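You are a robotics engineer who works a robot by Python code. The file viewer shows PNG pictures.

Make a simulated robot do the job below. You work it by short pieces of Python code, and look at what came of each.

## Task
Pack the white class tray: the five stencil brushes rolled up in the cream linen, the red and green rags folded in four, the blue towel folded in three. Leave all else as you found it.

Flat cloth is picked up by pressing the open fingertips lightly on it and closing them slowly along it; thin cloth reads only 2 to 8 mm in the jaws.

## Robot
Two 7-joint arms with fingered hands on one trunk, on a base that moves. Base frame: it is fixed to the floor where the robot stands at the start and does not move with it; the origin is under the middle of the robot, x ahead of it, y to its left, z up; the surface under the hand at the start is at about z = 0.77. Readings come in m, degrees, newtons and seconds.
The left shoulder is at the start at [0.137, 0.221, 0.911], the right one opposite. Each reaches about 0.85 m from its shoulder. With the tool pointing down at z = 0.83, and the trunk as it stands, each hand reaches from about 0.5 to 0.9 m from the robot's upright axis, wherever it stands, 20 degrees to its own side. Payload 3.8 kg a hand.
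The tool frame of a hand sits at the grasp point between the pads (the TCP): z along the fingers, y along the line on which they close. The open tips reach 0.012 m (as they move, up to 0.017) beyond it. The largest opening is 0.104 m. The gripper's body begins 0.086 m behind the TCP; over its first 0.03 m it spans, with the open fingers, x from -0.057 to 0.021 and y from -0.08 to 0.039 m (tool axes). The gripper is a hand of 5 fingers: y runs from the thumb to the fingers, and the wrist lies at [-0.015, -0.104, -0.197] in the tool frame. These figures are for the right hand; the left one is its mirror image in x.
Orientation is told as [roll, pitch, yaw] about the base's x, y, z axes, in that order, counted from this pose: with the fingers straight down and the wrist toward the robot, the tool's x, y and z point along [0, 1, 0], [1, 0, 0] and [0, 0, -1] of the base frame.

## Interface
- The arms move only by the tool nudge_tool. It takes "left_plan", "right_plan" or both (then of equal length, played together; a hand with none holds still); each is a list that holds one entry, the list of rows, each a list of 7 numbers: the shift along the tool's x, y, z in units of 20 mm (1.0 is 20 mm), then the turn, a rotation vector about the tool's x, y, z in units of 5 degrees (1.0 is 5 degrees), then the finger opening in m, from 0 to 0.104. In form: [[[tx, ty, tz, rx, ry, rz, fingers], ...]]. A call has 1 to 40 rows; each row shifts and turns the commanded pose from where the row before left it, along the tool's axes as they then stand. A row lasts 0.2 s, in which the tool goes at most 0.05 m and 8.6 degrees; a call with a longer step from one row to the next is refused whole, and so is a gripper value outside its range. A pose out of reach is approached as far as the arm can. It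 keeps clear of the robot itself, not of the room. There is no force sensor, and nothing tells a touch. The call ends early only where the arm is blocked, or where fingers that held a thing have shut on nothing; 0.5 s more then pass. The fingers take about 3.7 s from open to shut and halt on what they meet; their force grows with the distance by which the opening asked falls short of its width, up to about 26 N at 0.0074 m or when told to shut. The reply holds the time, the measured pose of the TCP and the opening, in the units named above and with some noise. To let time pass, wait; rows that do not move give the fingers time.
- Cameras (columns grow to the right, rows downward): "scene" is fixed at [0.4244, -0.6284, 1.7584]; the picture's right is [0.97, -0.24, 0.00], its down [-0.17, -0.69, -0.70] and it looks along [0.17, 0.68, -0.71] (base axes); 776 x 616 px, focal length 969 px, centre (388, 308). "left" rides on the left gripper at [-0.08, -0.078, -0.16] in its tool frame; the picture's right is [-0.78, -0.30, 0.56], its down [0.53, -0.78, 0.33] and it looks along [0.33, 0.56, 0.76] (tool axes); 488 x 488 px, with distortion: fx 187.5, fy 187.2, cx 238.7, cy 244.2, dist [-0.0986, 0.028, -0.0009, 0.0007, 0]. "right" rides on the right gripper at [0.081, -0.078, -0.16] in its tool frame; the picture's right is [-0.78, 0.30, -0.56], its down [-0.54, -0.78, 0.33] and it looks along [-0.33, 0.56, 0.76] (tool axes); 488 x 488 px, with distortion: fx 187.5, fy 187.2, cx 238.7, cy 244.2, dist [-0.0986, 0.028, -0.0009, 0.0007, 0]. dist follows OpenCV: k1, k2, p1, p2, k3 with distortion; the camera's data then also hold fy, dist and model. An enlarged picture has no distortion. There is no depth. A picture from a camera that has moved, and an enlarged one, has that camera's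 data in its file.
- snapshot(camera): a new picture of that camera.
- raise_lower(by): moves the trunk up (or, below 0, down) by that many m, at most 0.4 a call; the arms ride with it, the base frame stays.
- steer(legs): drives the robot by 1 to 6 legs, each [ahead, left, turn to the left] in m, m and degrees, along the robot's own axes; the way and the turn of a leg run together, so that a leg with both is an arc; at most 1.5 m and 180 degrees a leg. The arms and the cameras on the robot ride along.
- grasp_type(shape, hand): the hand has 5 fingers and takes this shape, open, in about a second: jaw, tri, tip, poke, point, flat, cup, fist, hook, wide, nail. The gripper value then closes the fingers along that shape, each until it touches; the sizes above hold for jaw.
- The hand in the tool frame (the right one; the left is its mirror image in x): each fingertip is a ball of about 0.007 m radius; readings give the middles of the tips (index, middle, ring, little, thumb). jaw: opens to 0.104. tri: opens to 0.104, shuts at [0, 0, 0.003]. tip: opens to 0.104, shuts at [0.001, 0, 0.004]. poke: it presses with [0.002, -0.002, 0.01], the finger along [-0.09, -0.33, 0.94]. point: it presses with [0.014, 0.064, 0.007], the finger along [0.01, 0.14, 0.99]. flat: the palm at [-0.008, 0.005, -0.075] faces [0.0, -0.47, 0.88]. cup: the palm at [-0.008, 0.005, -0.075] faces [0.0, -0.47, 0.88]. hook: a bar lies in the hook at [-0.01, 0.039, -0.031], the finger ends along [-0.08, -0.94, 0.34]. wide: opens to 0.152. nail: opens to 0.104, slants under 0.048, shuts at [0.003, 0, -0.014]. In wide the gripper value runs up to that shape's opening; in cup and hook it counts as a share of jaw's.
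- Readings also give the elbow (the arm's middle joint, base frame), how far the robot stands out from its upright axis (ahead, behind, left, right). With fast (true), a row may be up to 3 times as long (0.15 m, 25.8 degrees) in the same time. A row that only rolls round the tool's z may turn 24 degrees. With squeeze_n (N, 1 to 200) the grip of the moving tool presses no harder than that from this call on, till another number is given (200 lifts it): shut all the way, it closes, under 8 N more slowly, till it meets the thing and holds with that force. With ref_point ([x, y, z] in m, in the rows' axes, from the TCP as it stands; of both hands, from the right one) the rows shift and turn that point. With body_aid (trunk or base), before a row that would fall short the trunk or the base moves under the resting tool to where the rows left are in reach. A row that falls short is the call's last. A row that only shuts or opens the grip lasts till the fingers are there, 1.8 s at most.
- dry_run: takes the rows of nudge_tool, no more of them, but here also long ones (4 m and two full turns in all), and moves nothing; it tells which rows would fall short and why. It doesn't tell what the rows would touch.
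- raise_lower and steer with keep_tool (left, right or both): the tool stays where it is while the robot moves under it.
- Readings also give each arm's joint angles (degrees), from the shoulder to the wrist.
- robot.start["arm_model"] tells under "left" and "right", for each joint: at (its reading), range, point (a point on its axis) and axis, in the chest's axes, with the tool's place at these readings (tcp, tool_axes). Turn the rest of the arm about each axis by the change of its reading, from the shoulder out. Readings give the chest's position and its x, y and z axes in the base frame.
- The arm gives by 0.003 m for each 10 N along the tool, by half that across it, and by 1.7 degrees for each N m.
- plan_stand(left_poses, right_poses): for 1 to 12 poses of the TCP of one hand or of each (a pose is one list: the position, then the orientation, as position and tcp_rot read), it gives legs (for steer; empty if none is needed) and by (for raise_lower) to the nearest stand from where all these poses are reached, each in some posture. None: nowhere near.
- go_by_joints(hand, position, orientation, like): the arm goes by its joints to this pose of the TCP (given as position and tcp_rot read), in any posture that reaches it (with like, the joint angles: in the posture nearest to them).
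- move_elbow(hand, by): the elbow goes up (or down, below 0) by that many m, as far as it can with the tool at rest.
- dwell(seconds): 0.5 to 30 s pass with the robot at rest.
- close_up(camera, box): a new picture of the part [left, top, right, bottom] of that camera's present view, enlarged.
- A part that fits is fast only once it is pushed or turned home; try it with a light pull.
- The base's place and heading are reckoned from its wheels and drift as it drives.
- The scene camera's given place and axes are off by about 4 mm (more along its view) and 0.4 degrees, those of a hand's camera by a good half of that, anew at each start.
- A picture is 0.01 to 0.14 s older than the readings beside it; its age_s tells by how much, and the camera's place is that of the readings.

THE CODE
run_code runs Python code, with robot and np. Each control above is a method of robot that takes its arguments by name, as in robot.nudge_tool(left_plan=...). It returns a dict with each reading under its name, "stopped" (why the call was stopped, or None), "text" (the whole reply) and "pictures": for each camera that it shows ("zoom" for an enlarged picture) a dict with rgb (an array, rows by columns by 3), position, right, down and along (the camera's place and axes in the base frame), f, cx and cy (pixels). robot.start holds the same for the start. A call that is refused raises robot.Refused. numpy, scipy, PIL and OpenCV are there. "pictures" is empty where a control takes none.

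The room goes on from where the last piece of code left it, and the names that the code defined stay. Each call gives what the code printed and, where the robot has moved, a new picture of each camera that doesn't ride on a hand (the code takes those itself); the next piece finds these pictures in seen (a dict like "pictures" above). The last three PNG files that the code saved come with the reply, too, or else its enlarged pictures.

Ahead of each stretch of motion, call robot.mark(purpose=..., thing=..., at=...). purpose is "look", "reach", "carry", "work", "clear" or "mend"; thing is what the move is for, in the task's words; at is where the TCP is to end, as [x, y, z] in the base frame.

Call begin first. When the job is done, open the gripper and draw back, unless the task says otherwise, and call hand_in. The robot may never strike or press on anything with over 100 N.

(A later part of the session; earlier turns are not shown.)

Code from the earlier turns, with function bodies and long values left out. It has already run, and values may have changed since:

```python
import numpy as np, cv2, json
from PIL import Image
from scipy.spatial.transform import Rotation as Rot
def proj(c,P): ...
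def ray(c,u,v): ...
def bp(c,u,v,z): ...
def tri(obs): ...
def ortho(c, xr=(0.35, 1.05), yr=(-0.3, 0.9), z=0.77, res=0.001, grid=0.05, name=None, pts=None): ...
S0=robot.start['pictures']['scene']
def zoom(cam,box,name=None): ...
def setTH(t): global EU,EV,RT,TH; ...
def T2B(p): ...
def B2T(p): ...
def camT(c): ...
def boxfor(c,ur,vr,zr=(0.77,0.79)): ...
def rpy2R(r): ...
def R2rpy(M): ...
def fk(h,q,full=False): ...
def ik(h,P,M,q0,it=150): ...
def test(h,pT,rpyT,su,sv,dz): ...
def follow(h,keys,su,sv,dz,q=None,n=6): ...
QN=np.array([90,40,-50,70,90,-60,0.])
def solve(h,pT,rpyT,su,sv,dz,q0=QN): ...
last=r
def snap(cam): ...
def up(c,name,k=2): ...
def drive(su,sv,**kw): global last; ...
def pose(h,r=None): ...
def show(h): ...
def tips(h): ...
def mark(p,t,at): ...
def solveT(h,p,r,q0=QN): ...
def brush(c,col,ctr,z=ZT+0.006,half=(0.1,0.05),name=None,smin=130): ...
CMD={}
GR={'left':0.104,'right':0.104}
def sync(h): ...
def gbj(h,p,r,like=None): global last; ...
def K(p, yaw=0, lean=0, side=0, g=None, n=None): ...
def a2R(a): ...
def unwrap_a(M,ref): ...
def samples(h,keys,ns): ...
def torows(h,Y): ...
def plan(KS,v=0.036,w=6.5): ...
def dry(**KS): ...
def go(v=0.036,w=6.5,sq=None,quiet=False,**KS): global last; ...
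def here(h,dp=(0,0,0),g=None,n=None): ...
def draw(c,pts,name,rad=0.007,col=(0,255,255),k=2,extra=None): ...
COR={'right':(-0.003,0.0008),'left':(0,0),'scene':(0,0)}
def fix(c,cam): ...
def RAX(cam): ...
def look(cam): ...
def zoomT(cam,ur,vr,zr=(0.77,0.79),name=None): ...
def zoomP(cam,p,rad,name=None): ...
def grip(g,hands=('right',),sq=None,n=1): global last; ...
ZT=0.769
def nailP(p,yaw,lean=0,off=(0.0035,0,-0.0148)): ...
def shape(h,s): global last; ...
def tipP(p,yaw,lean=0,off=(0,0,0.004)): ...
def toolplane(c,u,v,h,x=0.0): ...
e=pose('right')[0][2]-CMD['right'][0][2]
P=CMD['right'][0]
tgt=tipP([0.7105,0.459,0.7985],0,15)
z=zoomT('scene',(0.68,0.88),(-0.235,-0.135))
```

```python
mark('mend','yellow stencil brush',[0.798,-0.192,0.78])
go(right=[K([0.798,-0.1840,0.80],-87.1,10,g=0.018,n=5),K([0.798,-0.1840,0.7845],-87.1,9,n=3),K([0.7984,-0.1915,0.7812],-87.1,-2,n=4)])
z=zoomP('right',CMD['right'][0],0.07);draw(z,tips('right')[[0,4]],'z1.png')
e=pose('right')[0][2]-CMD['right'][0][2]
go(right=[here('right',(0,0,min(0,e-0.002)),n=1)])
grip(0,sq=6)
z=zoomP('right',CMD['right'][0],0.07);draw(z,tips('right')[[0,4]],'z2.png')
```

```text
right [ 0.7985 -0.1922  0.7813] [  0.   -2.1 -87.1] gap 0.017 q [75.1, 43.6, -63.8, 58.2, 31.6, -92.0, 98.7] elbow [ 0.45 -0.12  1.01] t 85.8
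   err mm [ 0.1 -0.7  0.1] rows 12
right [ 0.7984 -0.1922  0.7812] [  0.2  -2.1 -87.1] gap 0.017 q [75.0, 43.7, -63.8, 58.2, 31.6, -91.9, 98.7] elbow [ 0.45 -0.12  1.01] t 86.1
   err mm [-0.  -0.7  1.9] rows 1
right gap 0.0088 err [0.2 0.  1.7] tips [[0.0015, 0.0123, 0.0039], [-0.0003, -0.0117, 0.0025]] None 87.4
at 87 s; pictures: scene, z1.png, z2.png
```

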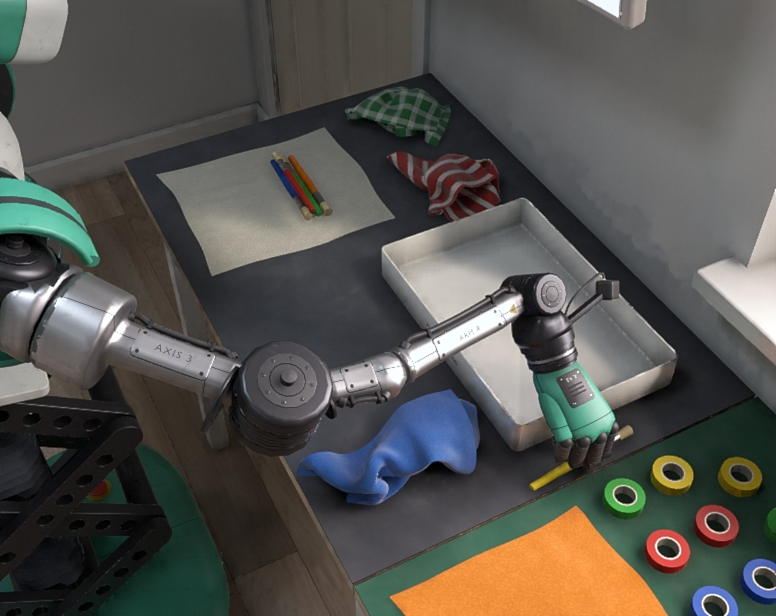

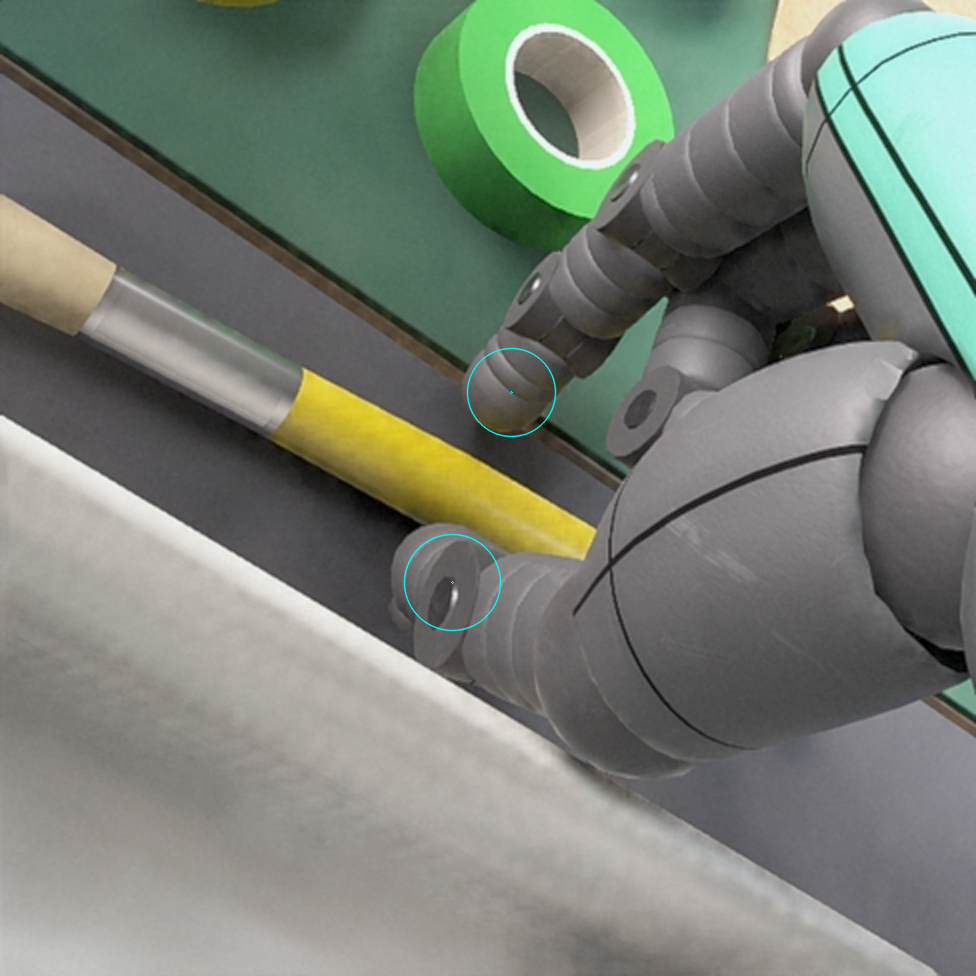

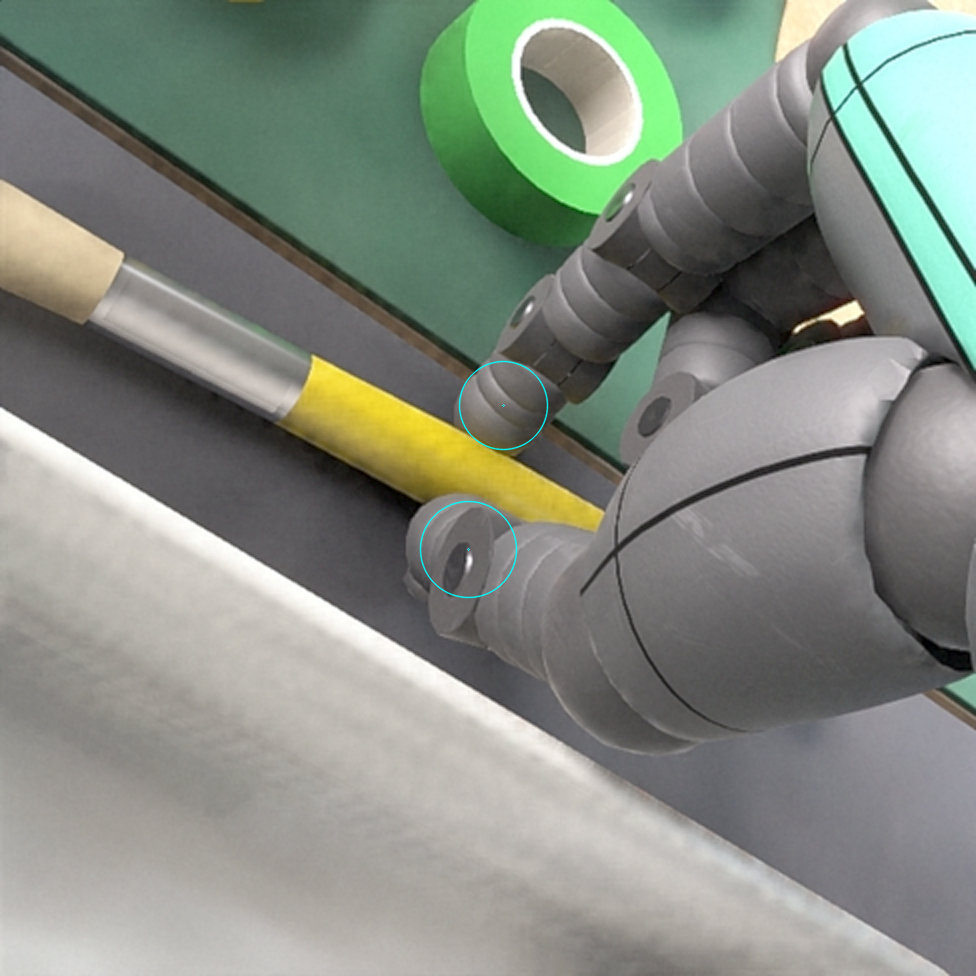

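```python
P=CMD['right'][0];tgt=tipP([0.7105,0.459,0.803],0,15)
mark('carry','yellow stencil brush',tgt)
go(right=[K(P+[0,-0.001,0.026],-87.1,-2,n=3),K([0.785,-0.18,0.88],-83,0),K([0.73,0.22,0.89],-30,10),K(tgt+[0,-0.006,0.03],-2,15),K(tgt,0,15,n=4)])
zr=zoomP('right',[0.70,0.49,0.785],0.07,'z1.png');zs=zoomP('scene',[0.70,0.44,0.79],0.07,'z2.png');print(last['right_fingertips'])
print(brush(zr,'yellow',(0.71,0.46),z=0.803,half=(0.03,0.09)))
```

```text
right [0.7118 0.4581 0.8057] [ 0.3 14.9 -0. ] gap 0.0085 q [90.4, -10.3, -88.6, 58.3, 58.2, -79.4, 71.4] elbow [0.52 0.15 1.05] t 93.7
   err mm [ 0.3 -0.9 -1.2] rows 29
[[0.0022, 0.011, 0.004], [-0.0075, -0.0018, -0.0578], [-0.0245, -0.0041, -0.066], [-0.0372, -0.0048, -0.0707], [0.0016, -0.0115, 0.0028]]
(array([0.7099, 0.4642]), np.float64(-82.7), np.float64(0.052), np.float64(0.0084))
at 94 s; pictures: scene, z1.png, z2.png
```

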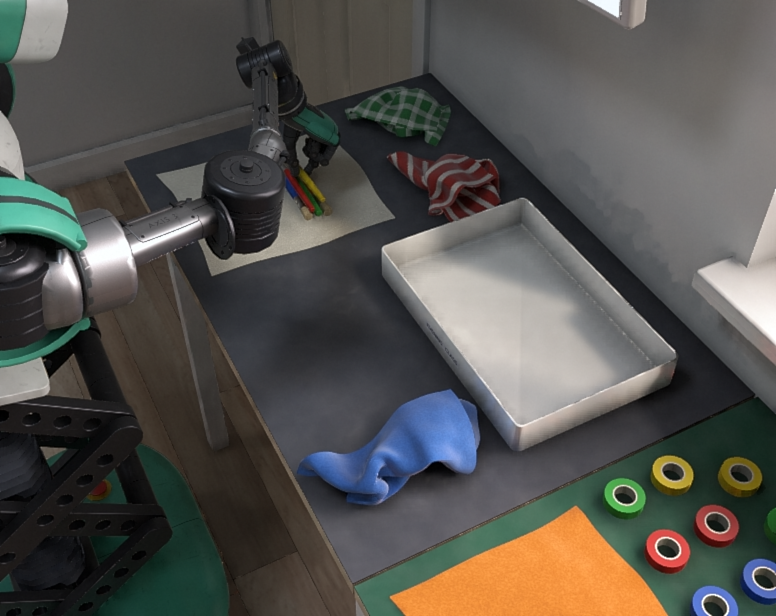

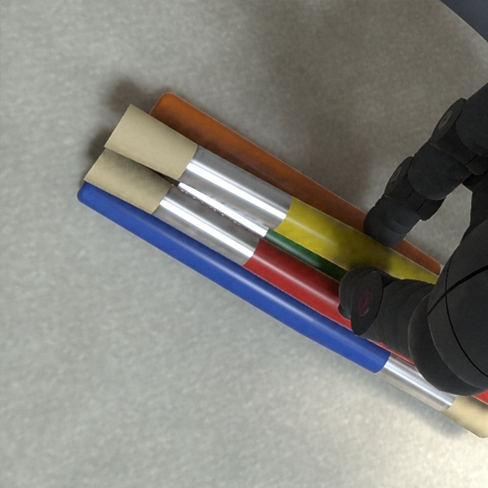

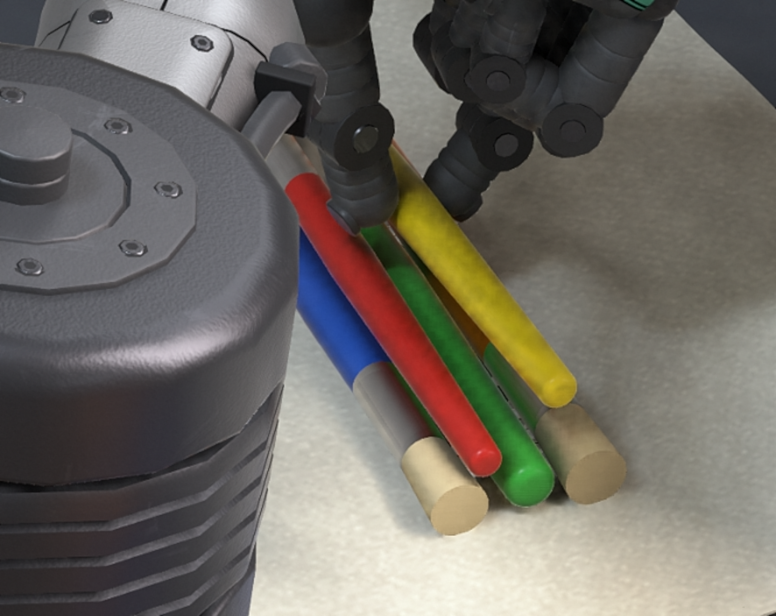

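```python
print('yellow head',bp(zr,118,126,0.802).round(4),'junction',bp(zr,283,216,0.802).round(4))
print('red head',bp(zr,94,165,0.789).round(4),'junction',bp(zr,253,252,0.789).round(4))
print('orange end',bp(zr,165,108,0.778).round(4),'blue end',bp(zr,90,192,0.777).round(4))
print('scene: yellow end',bp(zs,560,390,0.802).round(4),'yellow mid',bp(zs,415,213,0.802).round(4),'red end',bp(zs,485,461,0.788).round(4),'green end',bp(zs,530,484,0.779).round(4),'orange head',bp(zs,597,477,0.779).round(4))
```

```text
yellow head [0.7054 0.5402 0.802 ] junction [0.707  0.4904 0.802 ]
red head [0.6952 0.5397 0.789 ] junction [0.6957 0.4895 0.789 ]
orange end [0.721  0.5322 0.778 ] blue end [0.6894 0.5365 0.777 ]
scene: yellow end [0.7166 0.3826 0.802 ] yellow mid [0.7138 0.4562 0.802 ] red end [0.6979 0.3835 0.788 ] green end [0.7076 0.3816 0.779 ] orange head [0.722  0.3769 0.779 ]
at 94 s; pictures: none, as the robot has not moved
```

```python
P=CMD['right'][0]+[0.003,0,-0.0045]
go(right=[K(P,-2.5,15,n=2)],quiet=True)
grip(0.018)
mark('clear','yellow stencil brush',[0.76,0.39,0.86])
go(right=[K(P+[0.004,0,0.035],-2,14,n=3),K([0.76,0.39,0.86],0,5,g=0.03)])
zs=zoomP('scene',[0.70,0.45,0.79],0.08,'z2.png');R6=look('right');up(R6,'r.png')
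```

```text
right gap 0.0177 err [ 0.8 -1.4 -0.6] tips [[0.0, 0.0151, 0.0037], [-0.0005, -0.0173, 0.0027]] None 96.5
right [0.7599 0.3888 0.8597] [ 0.   5.1 -0.2] gap 0.0286 q [96.0, 3.7, -88.3, 73.5, 54.1, -79.3, 72.9] elbow [0.53 0.08 1.07] t 98.2
   err mm [-0.1 -1.2 -0.3] rows 6
at 98 s; pictures: scene, z2.png, r.png
```

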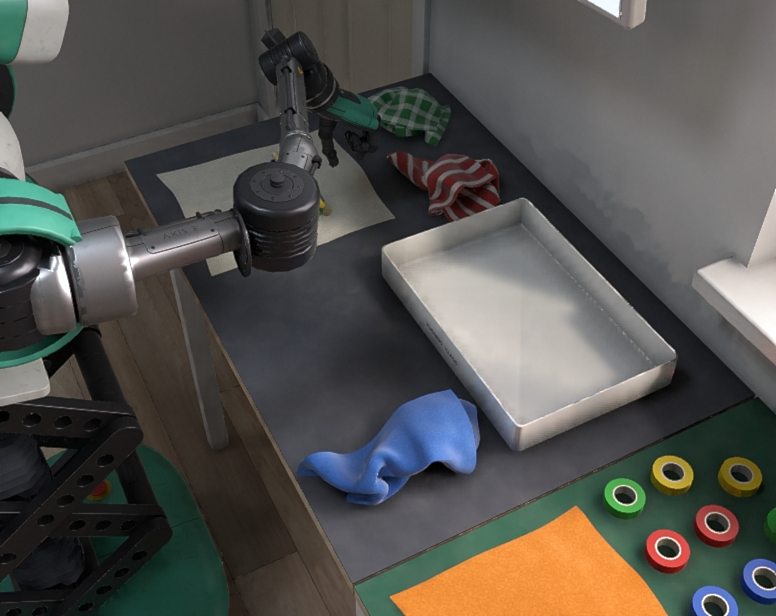

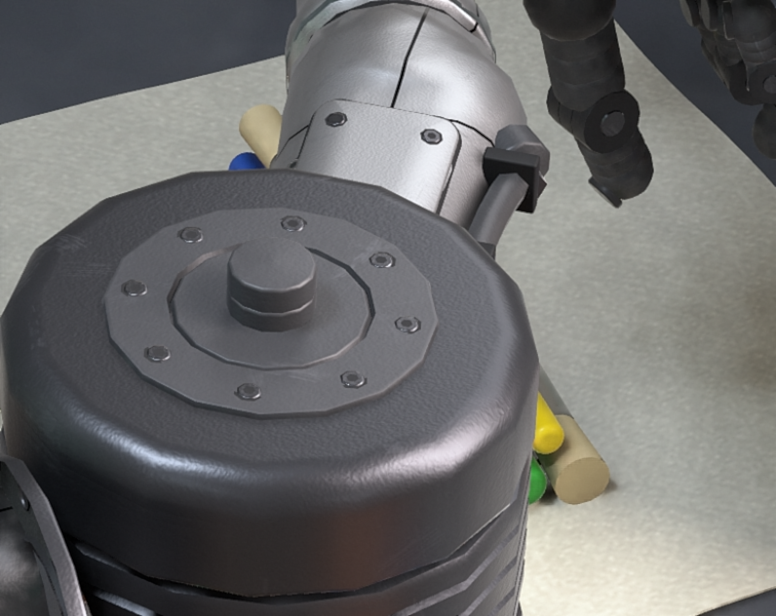

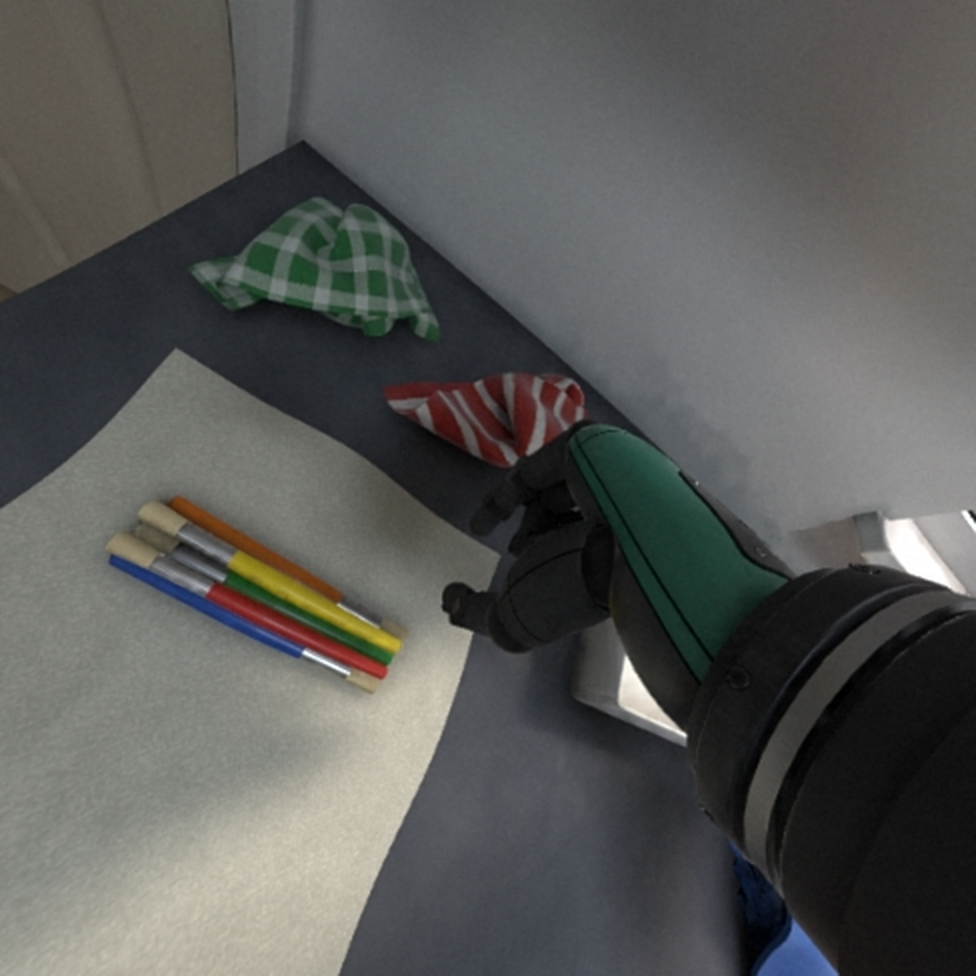

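```python
def solveS(h,p,a,su,sv,q0=QN):
    cp=np.array([su+0.0265,sv,last['chest position'][2]]);ca=Rot.from_euler('y',11.55,degrees=True).as_matrix()
    q,e,m=ik(h,ca.T@(np.array(p)-cp),ca.T@a2R(a),q0,100)
    return q.round(),round(e*1000),round(m),(cp+ca@fk(h,q,True)[2][3]).round(2)
print(B2T(last['chest position']),RT.T@np.array(last['chest axes']).T)
PS=[('right',[0.79,0.36,0.78],[12,0,0]),('left',[0.79,0.56,0.78],[-12,0,0]),('right',[0.69,0.36,0.80],[12,-35,0]),('left',[0.69,0.56,0.80],[-12,-35,0]),('right',[0.53,0.36,0.78],[12,0,0]),('left',[0.53,0.56,0.78],[-12,0,0]),('left',[0.53,0.56,0.78],[-20,0,-15]),('right',[0.80,0.36,0.79],[12,25,0]),('left',[0.80,0.56,0.79],[-12,25,0]),('right',[0.71,0.46,0.79],[0,10,0]),('right',[0.92,0.04,0.80],[0,-30,0]),('right',[0.92,0.04,0.80],[0,-10,0]),('left',[0.96,0.5,0.79],[0,-25,0]),('right',[0.96,0.3,0.79],[0,-25,0])]
for su,sv in[(0.10,0.42),(0.13,0.42),(0.16,0.42),(0.13,0.36),(0.16,0.33),(0.177,0.291)]:
    print(su,sv,[(lambda s:'X%d'%s[1] if s[1]>1 else '%d'%s[2])(solveS(h,p,a,su,sv)) for h,p,a in PS])
for h,p,a in PS: print(h,p,a,*solveS(h,p,a,0.13,0.40))
```

```text
[0.20082014 0.28667752 1.1046    ] [[ 9.80023007e-01 -1.13546900e-03  1.98961813e-01]
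 [ 1.04191242e-03  9.99984000e-01  3.69930890e-04]
 [-1.99000000e-01 -2.00000000e-04  9.80000000e-01]]
0.1 0.42 ['46', '56', '33', '30', '12', '8', '14', 'X11', 'X3', '32', '23', 'X36', 'X30', 'X23']
0.13 0.42 ['51', '59', '27', '24', '7', '3', '8', '32', '42', '36', '46', '9', 'X2', '24']
0.16 0.42 ['54', '53', '22', '18', '2', 'X22', '3', '41', '41', '35', '59', '42', '32', '38']
0.13 0.36 ['42', '62', '32', '24', '13', '3', '11', '19', '41', '25', '54', '32', '27', 'X7']
0.16 0.33 ['41', '54', '30', '20', '12', 'X9', '8', '25', '41', '22', '63', '53', '43', '24']
0.177 0.291 ['36', '52', '33', '19', '15', 'X9', '9', '22', '41', '15', '62', '59', '51', '21']
right [0.79, 0.36, 0.78] [12, 0, 0] [ 73.  25. -69.  77.  41. -60.  57.] 0 48 [0.44 0.08 0.97]
left [0.79, 0.56, 0.78] [-12, 0, 0] [ 70.  40. -64.  82.  50. -55.  46.] 0 60 [0.41 0.79 0.98]
right [0.69, 0.36, 0.8] [12, -35, 0] [ 33.  33. -52. 115. -23. -54.  74.] 0 29 [0.3  0.04 0.86]
left [0.69, 0.56, 0.8] [-12, -35, 0] [ 22.  52. -38. 120. -15. -40.  77.] 0 24 [0.25 0.84 0.91]
right [0.53, 0.36, 0.78] [12, 0, 0] [ 55.  47. -73. 136.  20. -82.  85.] 0 8 [ 0.35 -0.02  0.94]
left [0.53, 0.56, 0.78] [-12, 0, 0] [ 46.  75. -62. 141.  28. -60.  79.] 0 3 [0.26 0.9  1.02]
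left [0.53, 0.56, 0.78] [-20, 0, -15] [ 44.  82. -60. 135.  49. -37.  55.] 0 9 [0.24 0.91 1.05]
right [0.8, 0.36, 0.79] [12, 25, 0] [ 87.   5. -71.  34.  71. -72.  33.] 0 28 [0.48 0.18 1.03]
left [0.8, 0.56, 0.79] [-12, 25, 0] [ 85.  21. -69.  44.  74. -73.  25.] 0 42 [0.47 0.7  1.03]
right [0.71, 0.46, 0.79] [0, 10, 0] [ 86.   9. -85.  75.  49. -78.  68.] 0 32 [0.48 0.16 1.02]
right [0.92, 0.04, 0.8] [0, -30, 0] [ 67.  38. -53.  51.  42. -17.  20.] 0 49 [0.41 0.02 0.97]
right [0.92, 0.04, 0.8] [0, -10, 0] [ 83.  24. -54.  23.  64. -38.  -9.] 0 21 [0.46 0.08 1.02]
left [0.96, 0.5, 0.79] [0, -25, 0] [ 81.   0. -66.  21.  16. -25.  51.] 0 19 [0.47 0.6  1.  ]
right [0.96, 0.3, 0.79] [0, -25, 0] [ 81.   0. -65.  21.  16. -25.  51.] 0 19 [0.47 0.2  1.  ]
at 98 s; pictures: none, as the robot has not moved
```

```python
sync('left')
KR=[K([0.78,0.365,0.845],0,2,8,g=0.026),K([0.79,0.358,0.815],0,0,12,g=0.024,n=5)]
KL=[K([0.77,0.58,0.89],0,0,-10,g=0.04,n=12),K([0.79,0.56,0.815],0,0,-12,g=0.024,n=5)]
dry(left=KL,right=KR)
mark('reach','far edge of the cream linen',[0.79,0.358,0.78])
shape('left','tip')
go(left=KL,right=KR)
for h in('left','right'):
    T=tips(h);c=look(h);draw(c,T[[0,4]],h[0]+'.png');print(h,last[h+'_fingertips'])
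z=zoomP('left',tips('left')[[0,4]].mean(0),0.045);draw(z,tips('left')[[0,4]],'z1.png')
```

```text
17 rows: every row is in reach
left fingertips at the last pose, as now bent (base frame): [[0.697, 0.734, 0.814], [0.694, 0.751, 0.809], [0.691, 0.768, 0.809], [0.684, 0.785, 0.825], [0.582, 0.713, 0.813]]
right fingertips at the last pose, as now bent (base frame): [[0.707, 0.536, 0.81], [0.687, 0.511, 0.858], [0.688, 0.493, 0.864], [0.69, 0.48, 0.867], [0.664, 0.525, 0.811]]
left tip None [[0.0006, 0.0573, 0.0036], [0.0092, -0.003, -0.043], [0.025, -0.008, -0.051], [0.0361, -0.0087, -0.0555], [0.0001, -0.0589, 0.0019]]
left [0.7898 0.56   0.815 ] [-11.9   0.2   0.1] gap 0.0235 q [-53.6, 125.7, 41.0, 93.7, 83.4, -25.6, 49.5] elbow [0.42 0.73 1.15] t 103.0
   err mm [-0.2 -0.   0. ] rows 17
right [0.7901 0.3571 0.8147] [12.   0.2  0.3] gap 0.0258 q [88.7, 15.4, -88.6, 80.2, 46.1, -62.7, 78.0] elbow [0.52 0.02 1.03] t 103.0
   err mm [ 0.1 -0.9 -0.3] rows 17
left [[0.0006, 0.0179, 0.0044], [0.0091, -0.0037, -0.0472], [0.0251, -0.0071, -0.0554], [0.036, -0.0079, -0.0617], [-0.0003, -0.0203, 0.0027]]
right [[0.0007, 0.0194, 0.0037], [-0.0084, -0.0043, -0.0467], [-0.0247, -0.0068, -0.056], [-0.0367, -0.007, -0.0613], [-0.0001, -0.0213, 0.0032]]
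at 103 s; pictures: scene, l.png, r.png, z1.png
```

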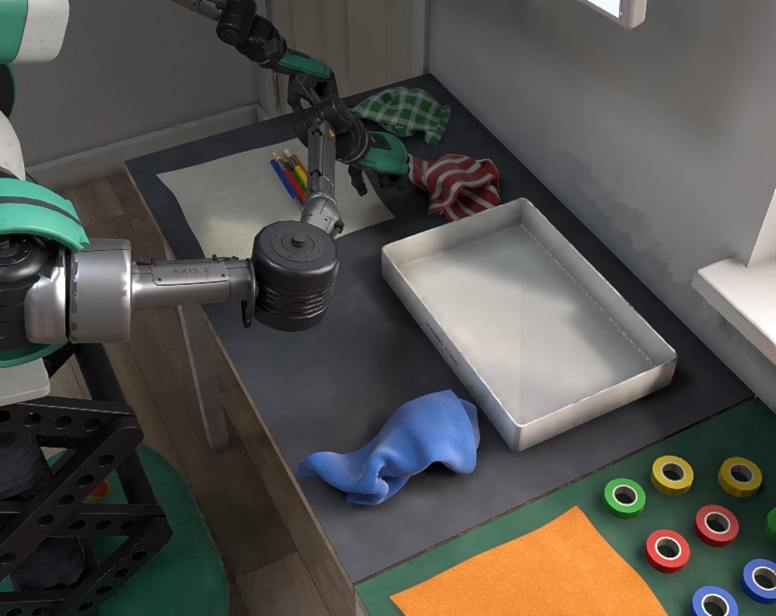

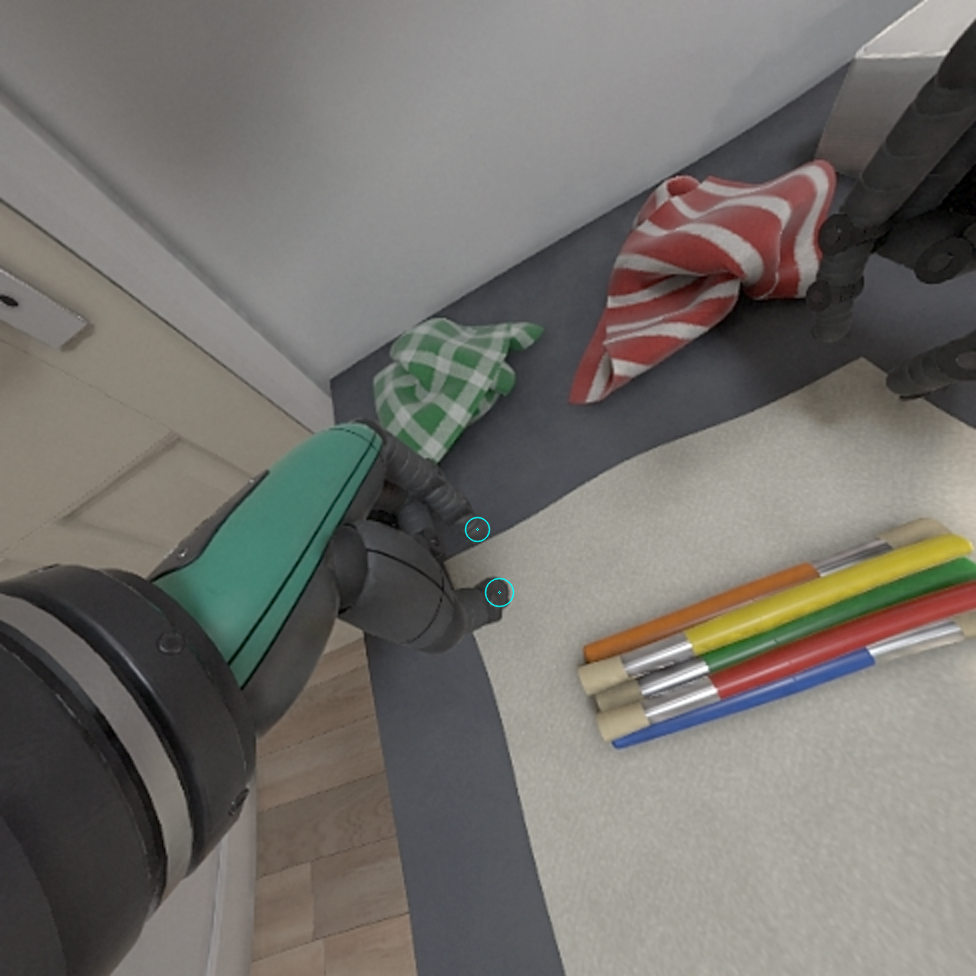

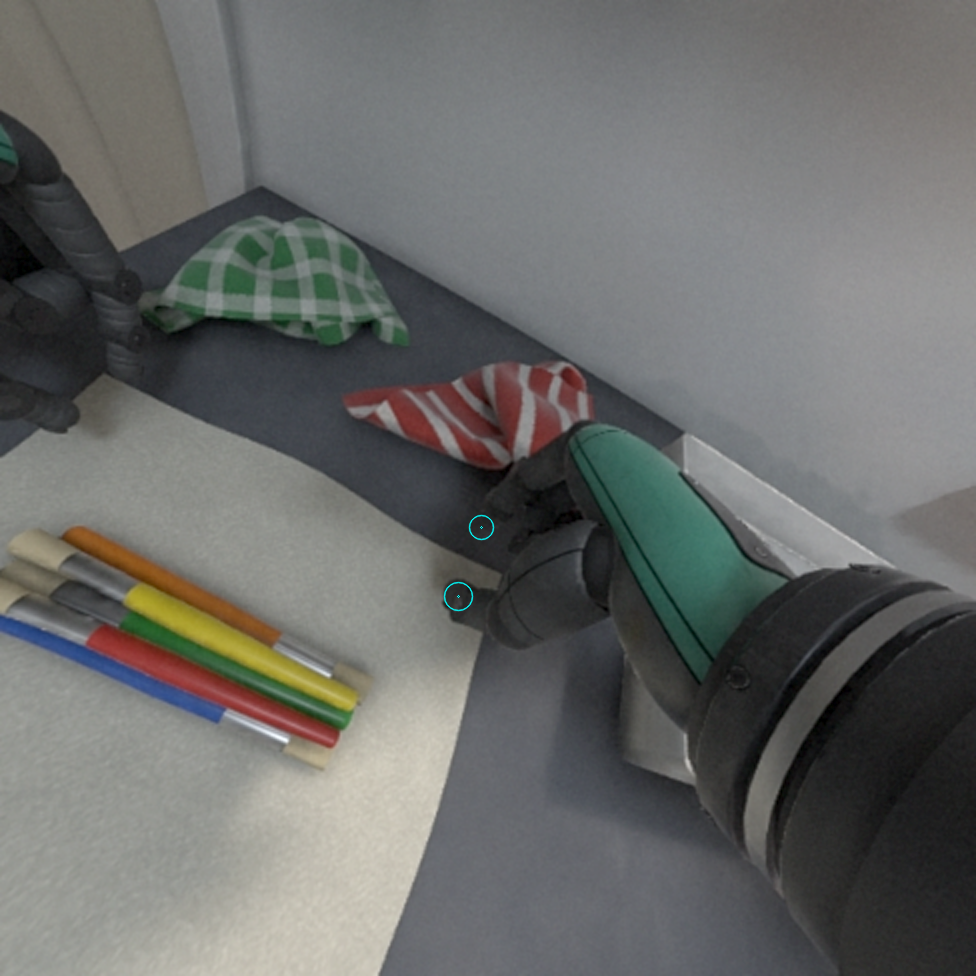

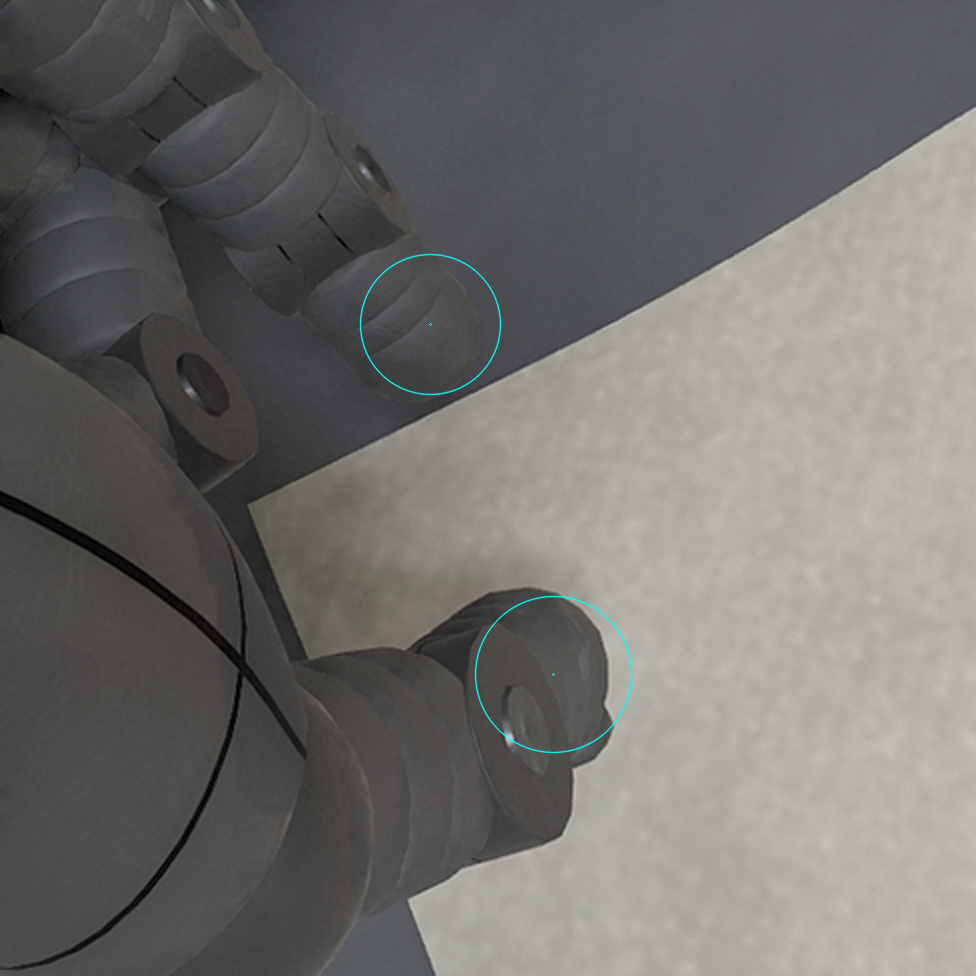

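```python
COR['left']=(0.002,0.0)
def bright(fn,g=0.7):
    im=np.array(Image.open(fn));Image.fromarray((255*(im/255.)**g).astype(np.uint8)).save(fn)
ortho(look('left'),(0.62,0.88),(0.29,0.65),z=0.771,res=0.0004,grid=0.02,name='o1.png',pts=tips('left')[[0,4]]);bright('o1.png')
ortho(look('right'),(0.62,0.88),(0.29,0.65),z=0.771,res=0.0004,grid=0.02,name='o2.png',pts=tips('right')[[0,4]]);bright('o2.png')
KR=[K([0.79,0.358,0.781],0,0,12),K([0.765,0.358,0.83],0,-10,12),K([0.69,0.358,0.80],0,-35,12)]
KL=[K([0.79,0.56,0.781],0,0,-12),K([0.765,0.56,0.83],0,-10,-12),K([0.69,0.56,0.80],0,-35,-12)]
dry(left=KL,right=KR)
```

```text
7 rows: every row is in reach
left fingertips at the last pose, as now bent (base frame): [[0.559, 0.708, 0.807], [0.51, 0.716, 0.834], [0.501, 0.732, 0.836], [0.495, 0.743, 0.839], [0.528, 0.7, 0.786]]
right fingertips at the last pose, as now bent (base frame): [[0.607, 0.513, 0.808], [0.566, 0.482, 0.833], [0.564, 0.464, 0.836], [0.564, 0.451, 0.838], [0.574, 0.504, 0.785]]
at 103 s; pictures: scene, o1.png, o2.png
```

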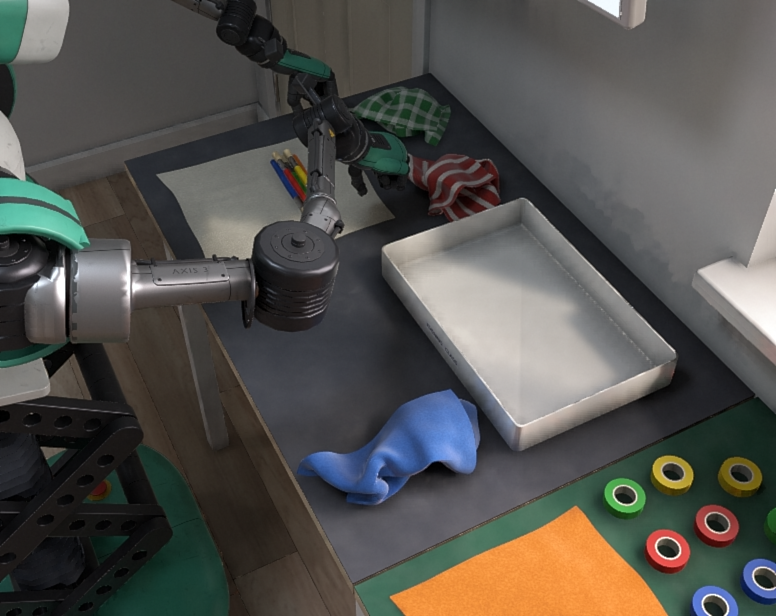

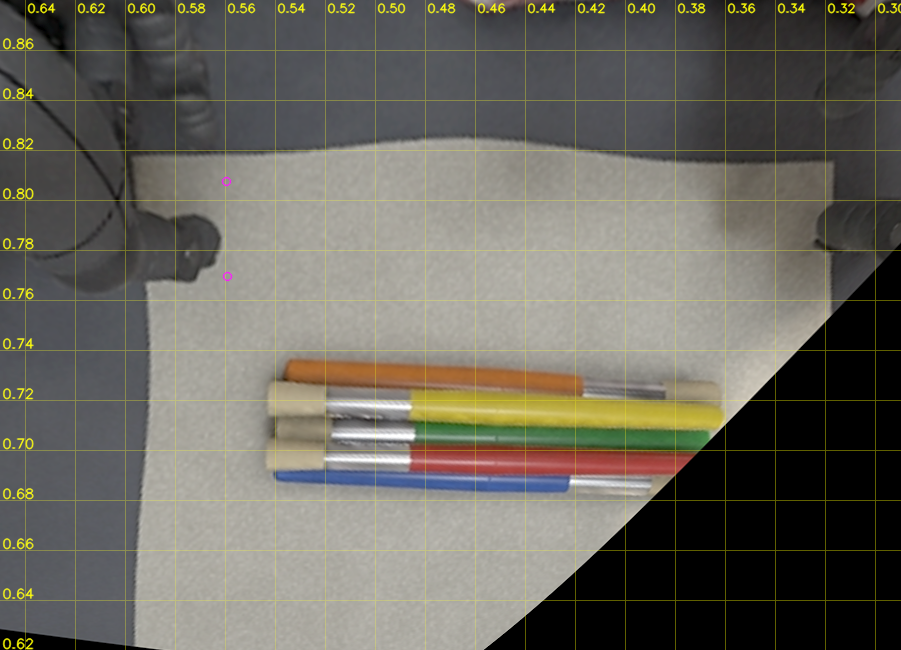

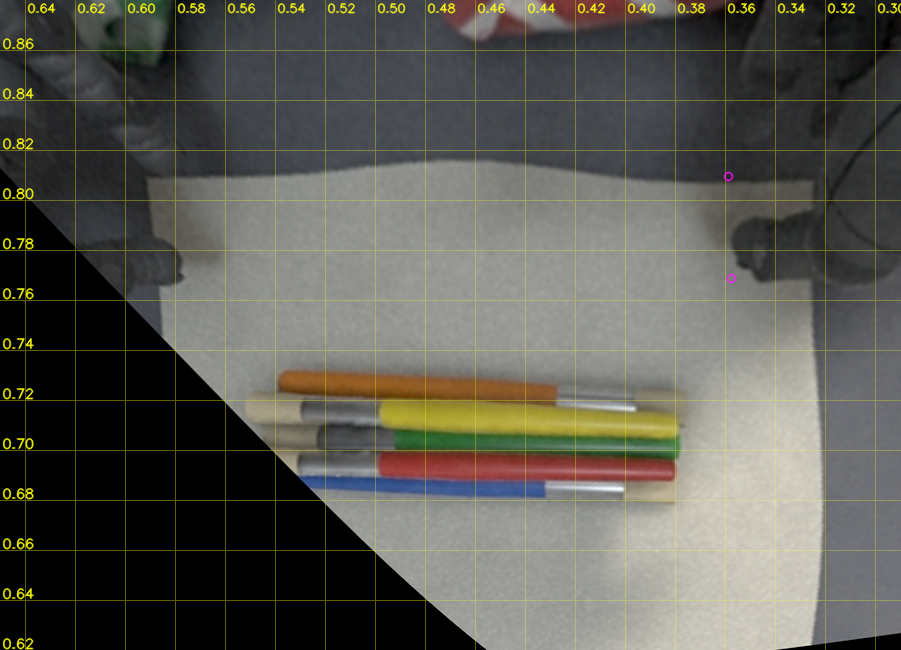

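```python
def ez(h): return pose(h)[0][2]-CMD[h][0][2]
def touch(hands,want=0.0015,step=0.003,maxn=4):
    for i in range(maxn):
        e={h:ez(h) for h in hands}
        if all(0.0009<x<want+0.0022 for x in e.values()):break
        go(quiet=True,**{h:[here(h,(0,0,-step if e[h]<=0.0009 else e[h]-want),n=1)] for h in hands})
    for h in hands: print(h,'touch z',pose(h)[0].round(4),'e %.1f'%(ez(h)*1000))
go(left=[K([0.795,0.56,0.792],0,-2,-12,n=2),K([0.795,0.56,0.7845],0,-2,-12,n=2)],right=[K([0.7858,0.358,0.790],0,-1,12,n=2),K([0.7858,0.358,0.7805],0,-1,12,n=2)])
touch(('left','right'))
for i,h in enumerate(('left','right')):
    z=zoomP(h,tips(h)[[0,4]].mean(0),0.05);draw(z,tips(h)[[0,4]],'z%d.png'%i,k=1)
```

```text
left [0.7945 0.5603 0.7863] [-11.9  -1.9   0. ] gap 0.0241 q [-55.0, 129.6, 35.4, 91.9, 75.3, -17.6, 59.7] elbow [0.43 0.72 1.16] t 104.3
   err mm [-0.5  0.3  1.8] rows 4
right [0.7857 0.3576 0.7797] [12.1 -0.8  0.3] gap 0.0258 q [85.6, 15.2, -90.7, 79.6, 41.4, -59.7, 80.9] elbow [0.52 0.02 1.02] t 104.3
   err mm [-0.1 -0.4 -0.8] rows 4
left touch z [0.7945 0.56   0.7867] e 1.9
right touch z [0.7859 0.3571 0.7795] e 2.0
at 105 s; pictures: scene, z0.png, z1.png
```

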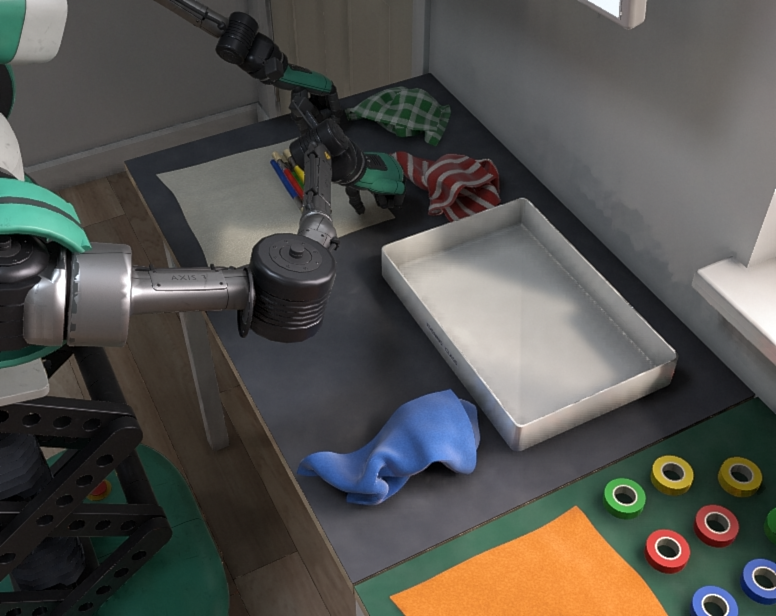

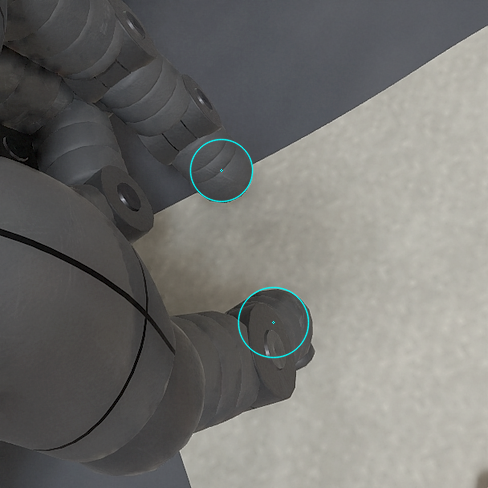

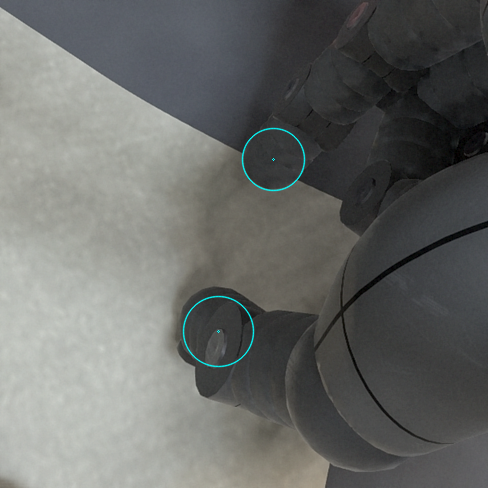

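```python
mark('work','far edge of the cream linen',CMD['right'][0]+[-0.012,0,0])
go(sq=15,left=[here('left',(-0.012,0,0),g=0.0,n=7)],right=[here('right',(-0.012,0,0),g=0.0,n=7)])
for i,h in enumerate(('left','right')):
    print(np.array(last[h+'_fingertips'])[[0,4]]);z=zoomP(h,tips(h)[[0,4]].mean(0),0.05,'z%d.png'%i);bright('z%d.png'%i)
zoomP('scene',tips('right')[[0,4]].mean(0),0.05,'z2.png');
```

```text
left [0.7827 0.5603 0.785 ] [-11.9  -2.    0.1] gap 0.0014 q [-54.3, 127.2, 35.5, 95.1, 69.9, -18.8, 63.6] elbow [0.42 0.73 1.15] t 106.8
   err mm [-0.3  0.3  0.2] rows 7
right [0.7737 0.3574 0.7773] [12.  -0.8  0.3] gap 0.0041 q [84.9, 16.3, -90.7, 82.8, 39.9, -61.0, 82.7] elbow [0.52 0.01 1.02] t 106.8
   err mm [-0.1 -0.6 -0.2] rows 7
[[-0.005   0.0051  0.0035]
 [ 0.0031 -0.0029  0.0006]]
[[ 0.0002  0.0072  0.003 ]
 [ 0.0006 -0.0032  0.0006]]
at 110 s; pictures: scene, z0.png, z1.png, z2.png
```

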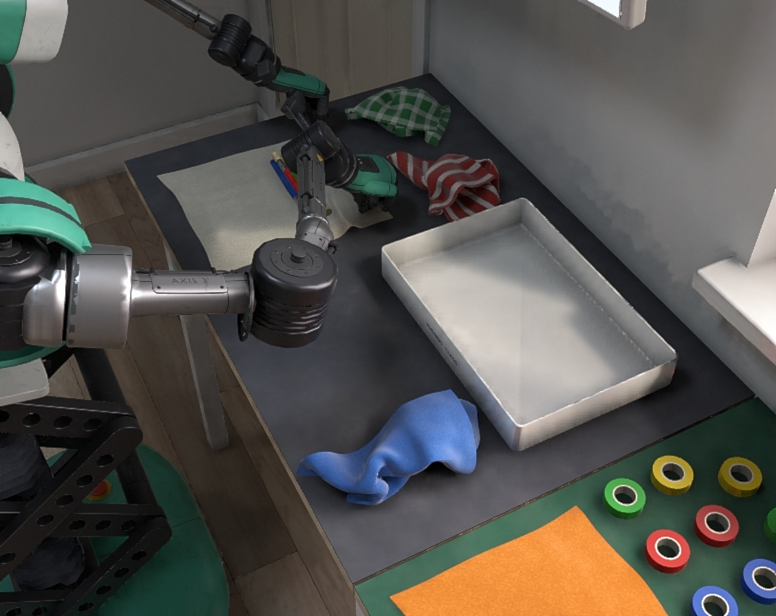

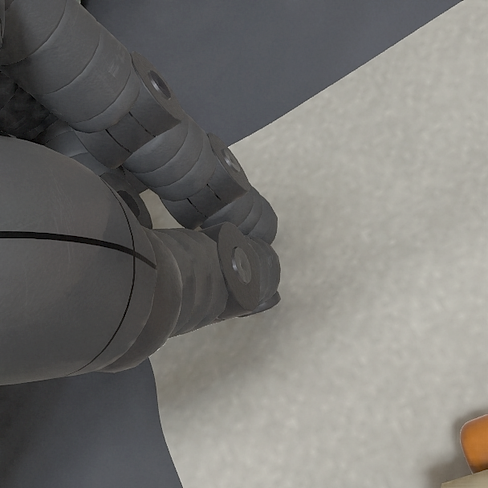

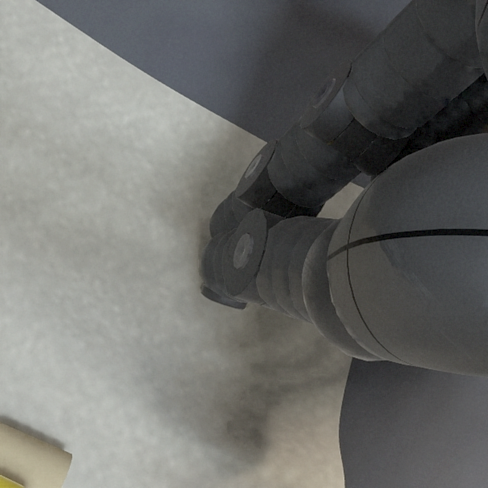

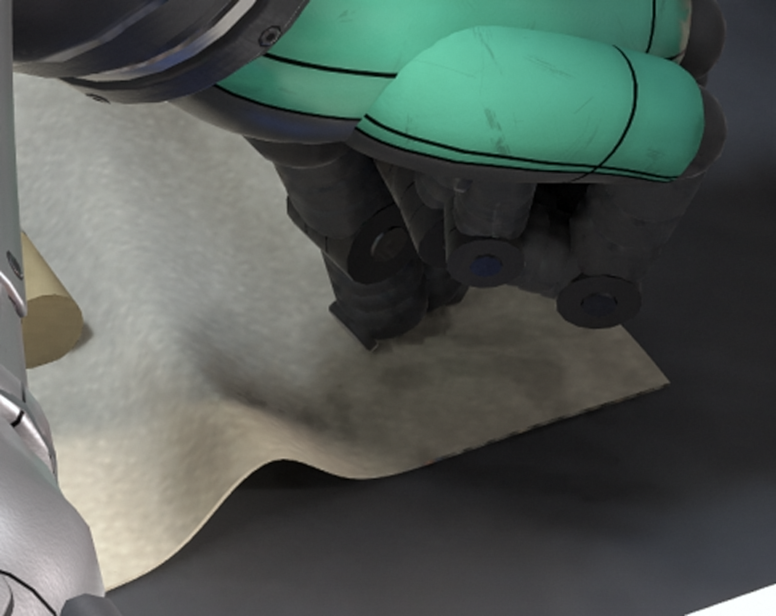

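```python
KR=[K([0.776,0.358,0.795],3,-1,11,g=0.006,n=1),K([0.79,0.362,0.805],88,-2,-12,g=0.046)]
KL=[K([0.785,0.56,0.802],-3,-2,-11,g=0.006,n=1),K([0.80,0.558,0.81],-88,-2,12,g=0.046)]
dry(left=KL,right=KR)
```

```text
15 rows: every row is in reach
left fingertips at the last pose, as now bent (base frame): [[0.649, 0.724, 0.806], [0.645, 0.731, 0.868], [0.658, 0.738, 0.879], [0.668, 0.742, 0.886], [0.653, 0.731, 0.808]]
right fingertips at the last pose, as now bent (base frame): [[0.684, 0.539, 0.799], [0.682, 0.529, 0.862], [0.697, 0.53, 0.874], [0.708, 0.53, 0.881], [0.687, 0.531, 0.8]]
at 112 s; pictures: scene
```

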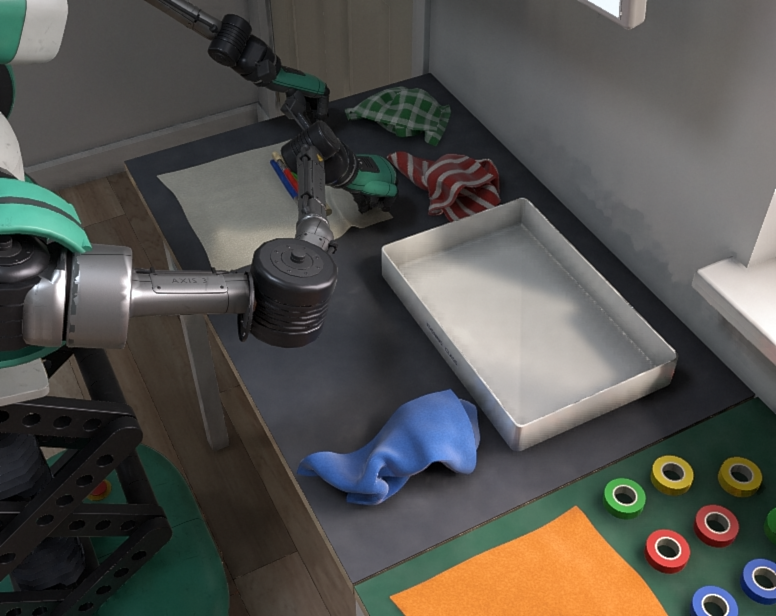

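```python
go(left=[here('left',(0,0,0.016),n=2)],right=[here('right',(0,0,0.016),n=2)])
for i,h in enumerate(('left','right')):
    print(np.array(last[h+'_fingertips'])[[0,4]]);z=zoomP(h,tips(h)[[0,4]].mean(0),0.06,'z%d.png'%i);bright('z%d.png'%i)
zoomP('scene',tips('right')[[0,4]].mean(0)-[0,0,0.01],0.05,'z2.png');
```

```text
STOPPED stopped in row 2 (left hand): the held thing left the tool; the commanded pose is now the measured one
left [0.7824 0.5603 0.7935] [-11.9  -1.9   0. ] gap 0.0 q [-52.7, 126.9, 35.0, 95.8, 71.8, -19.5, 62.0] elbow [0.42 0.73 1.16] t 114.7
right [0.7729 0.3566 0.7852] [12.  -0.8  0.3] gap 0.0 q [85.5, 16.7, -90.2, 83.6, 40.5, -62.0, 82.3] elbow [0.52 0.01 1.02] t 114.7
Traceback (most recent call last):
  File "code44", line 2, in <module>
    go(left=[here('left',(0,0,0.016),n=2)],right=[here('right',(0,0,0.016),n=2)])
    ~~^^^^^^^^^^^^^^^^^^^^^^^^^^^^^^^^^^^^^^^^^^^^^^^^^^^^^^^^^^^^^^^^^^^^^^^^^^^
  File "code13", line 64, in go
    raise RuntimeError('stopped')
RuntimeError: stopped
at 115 s; pictures: scene
```

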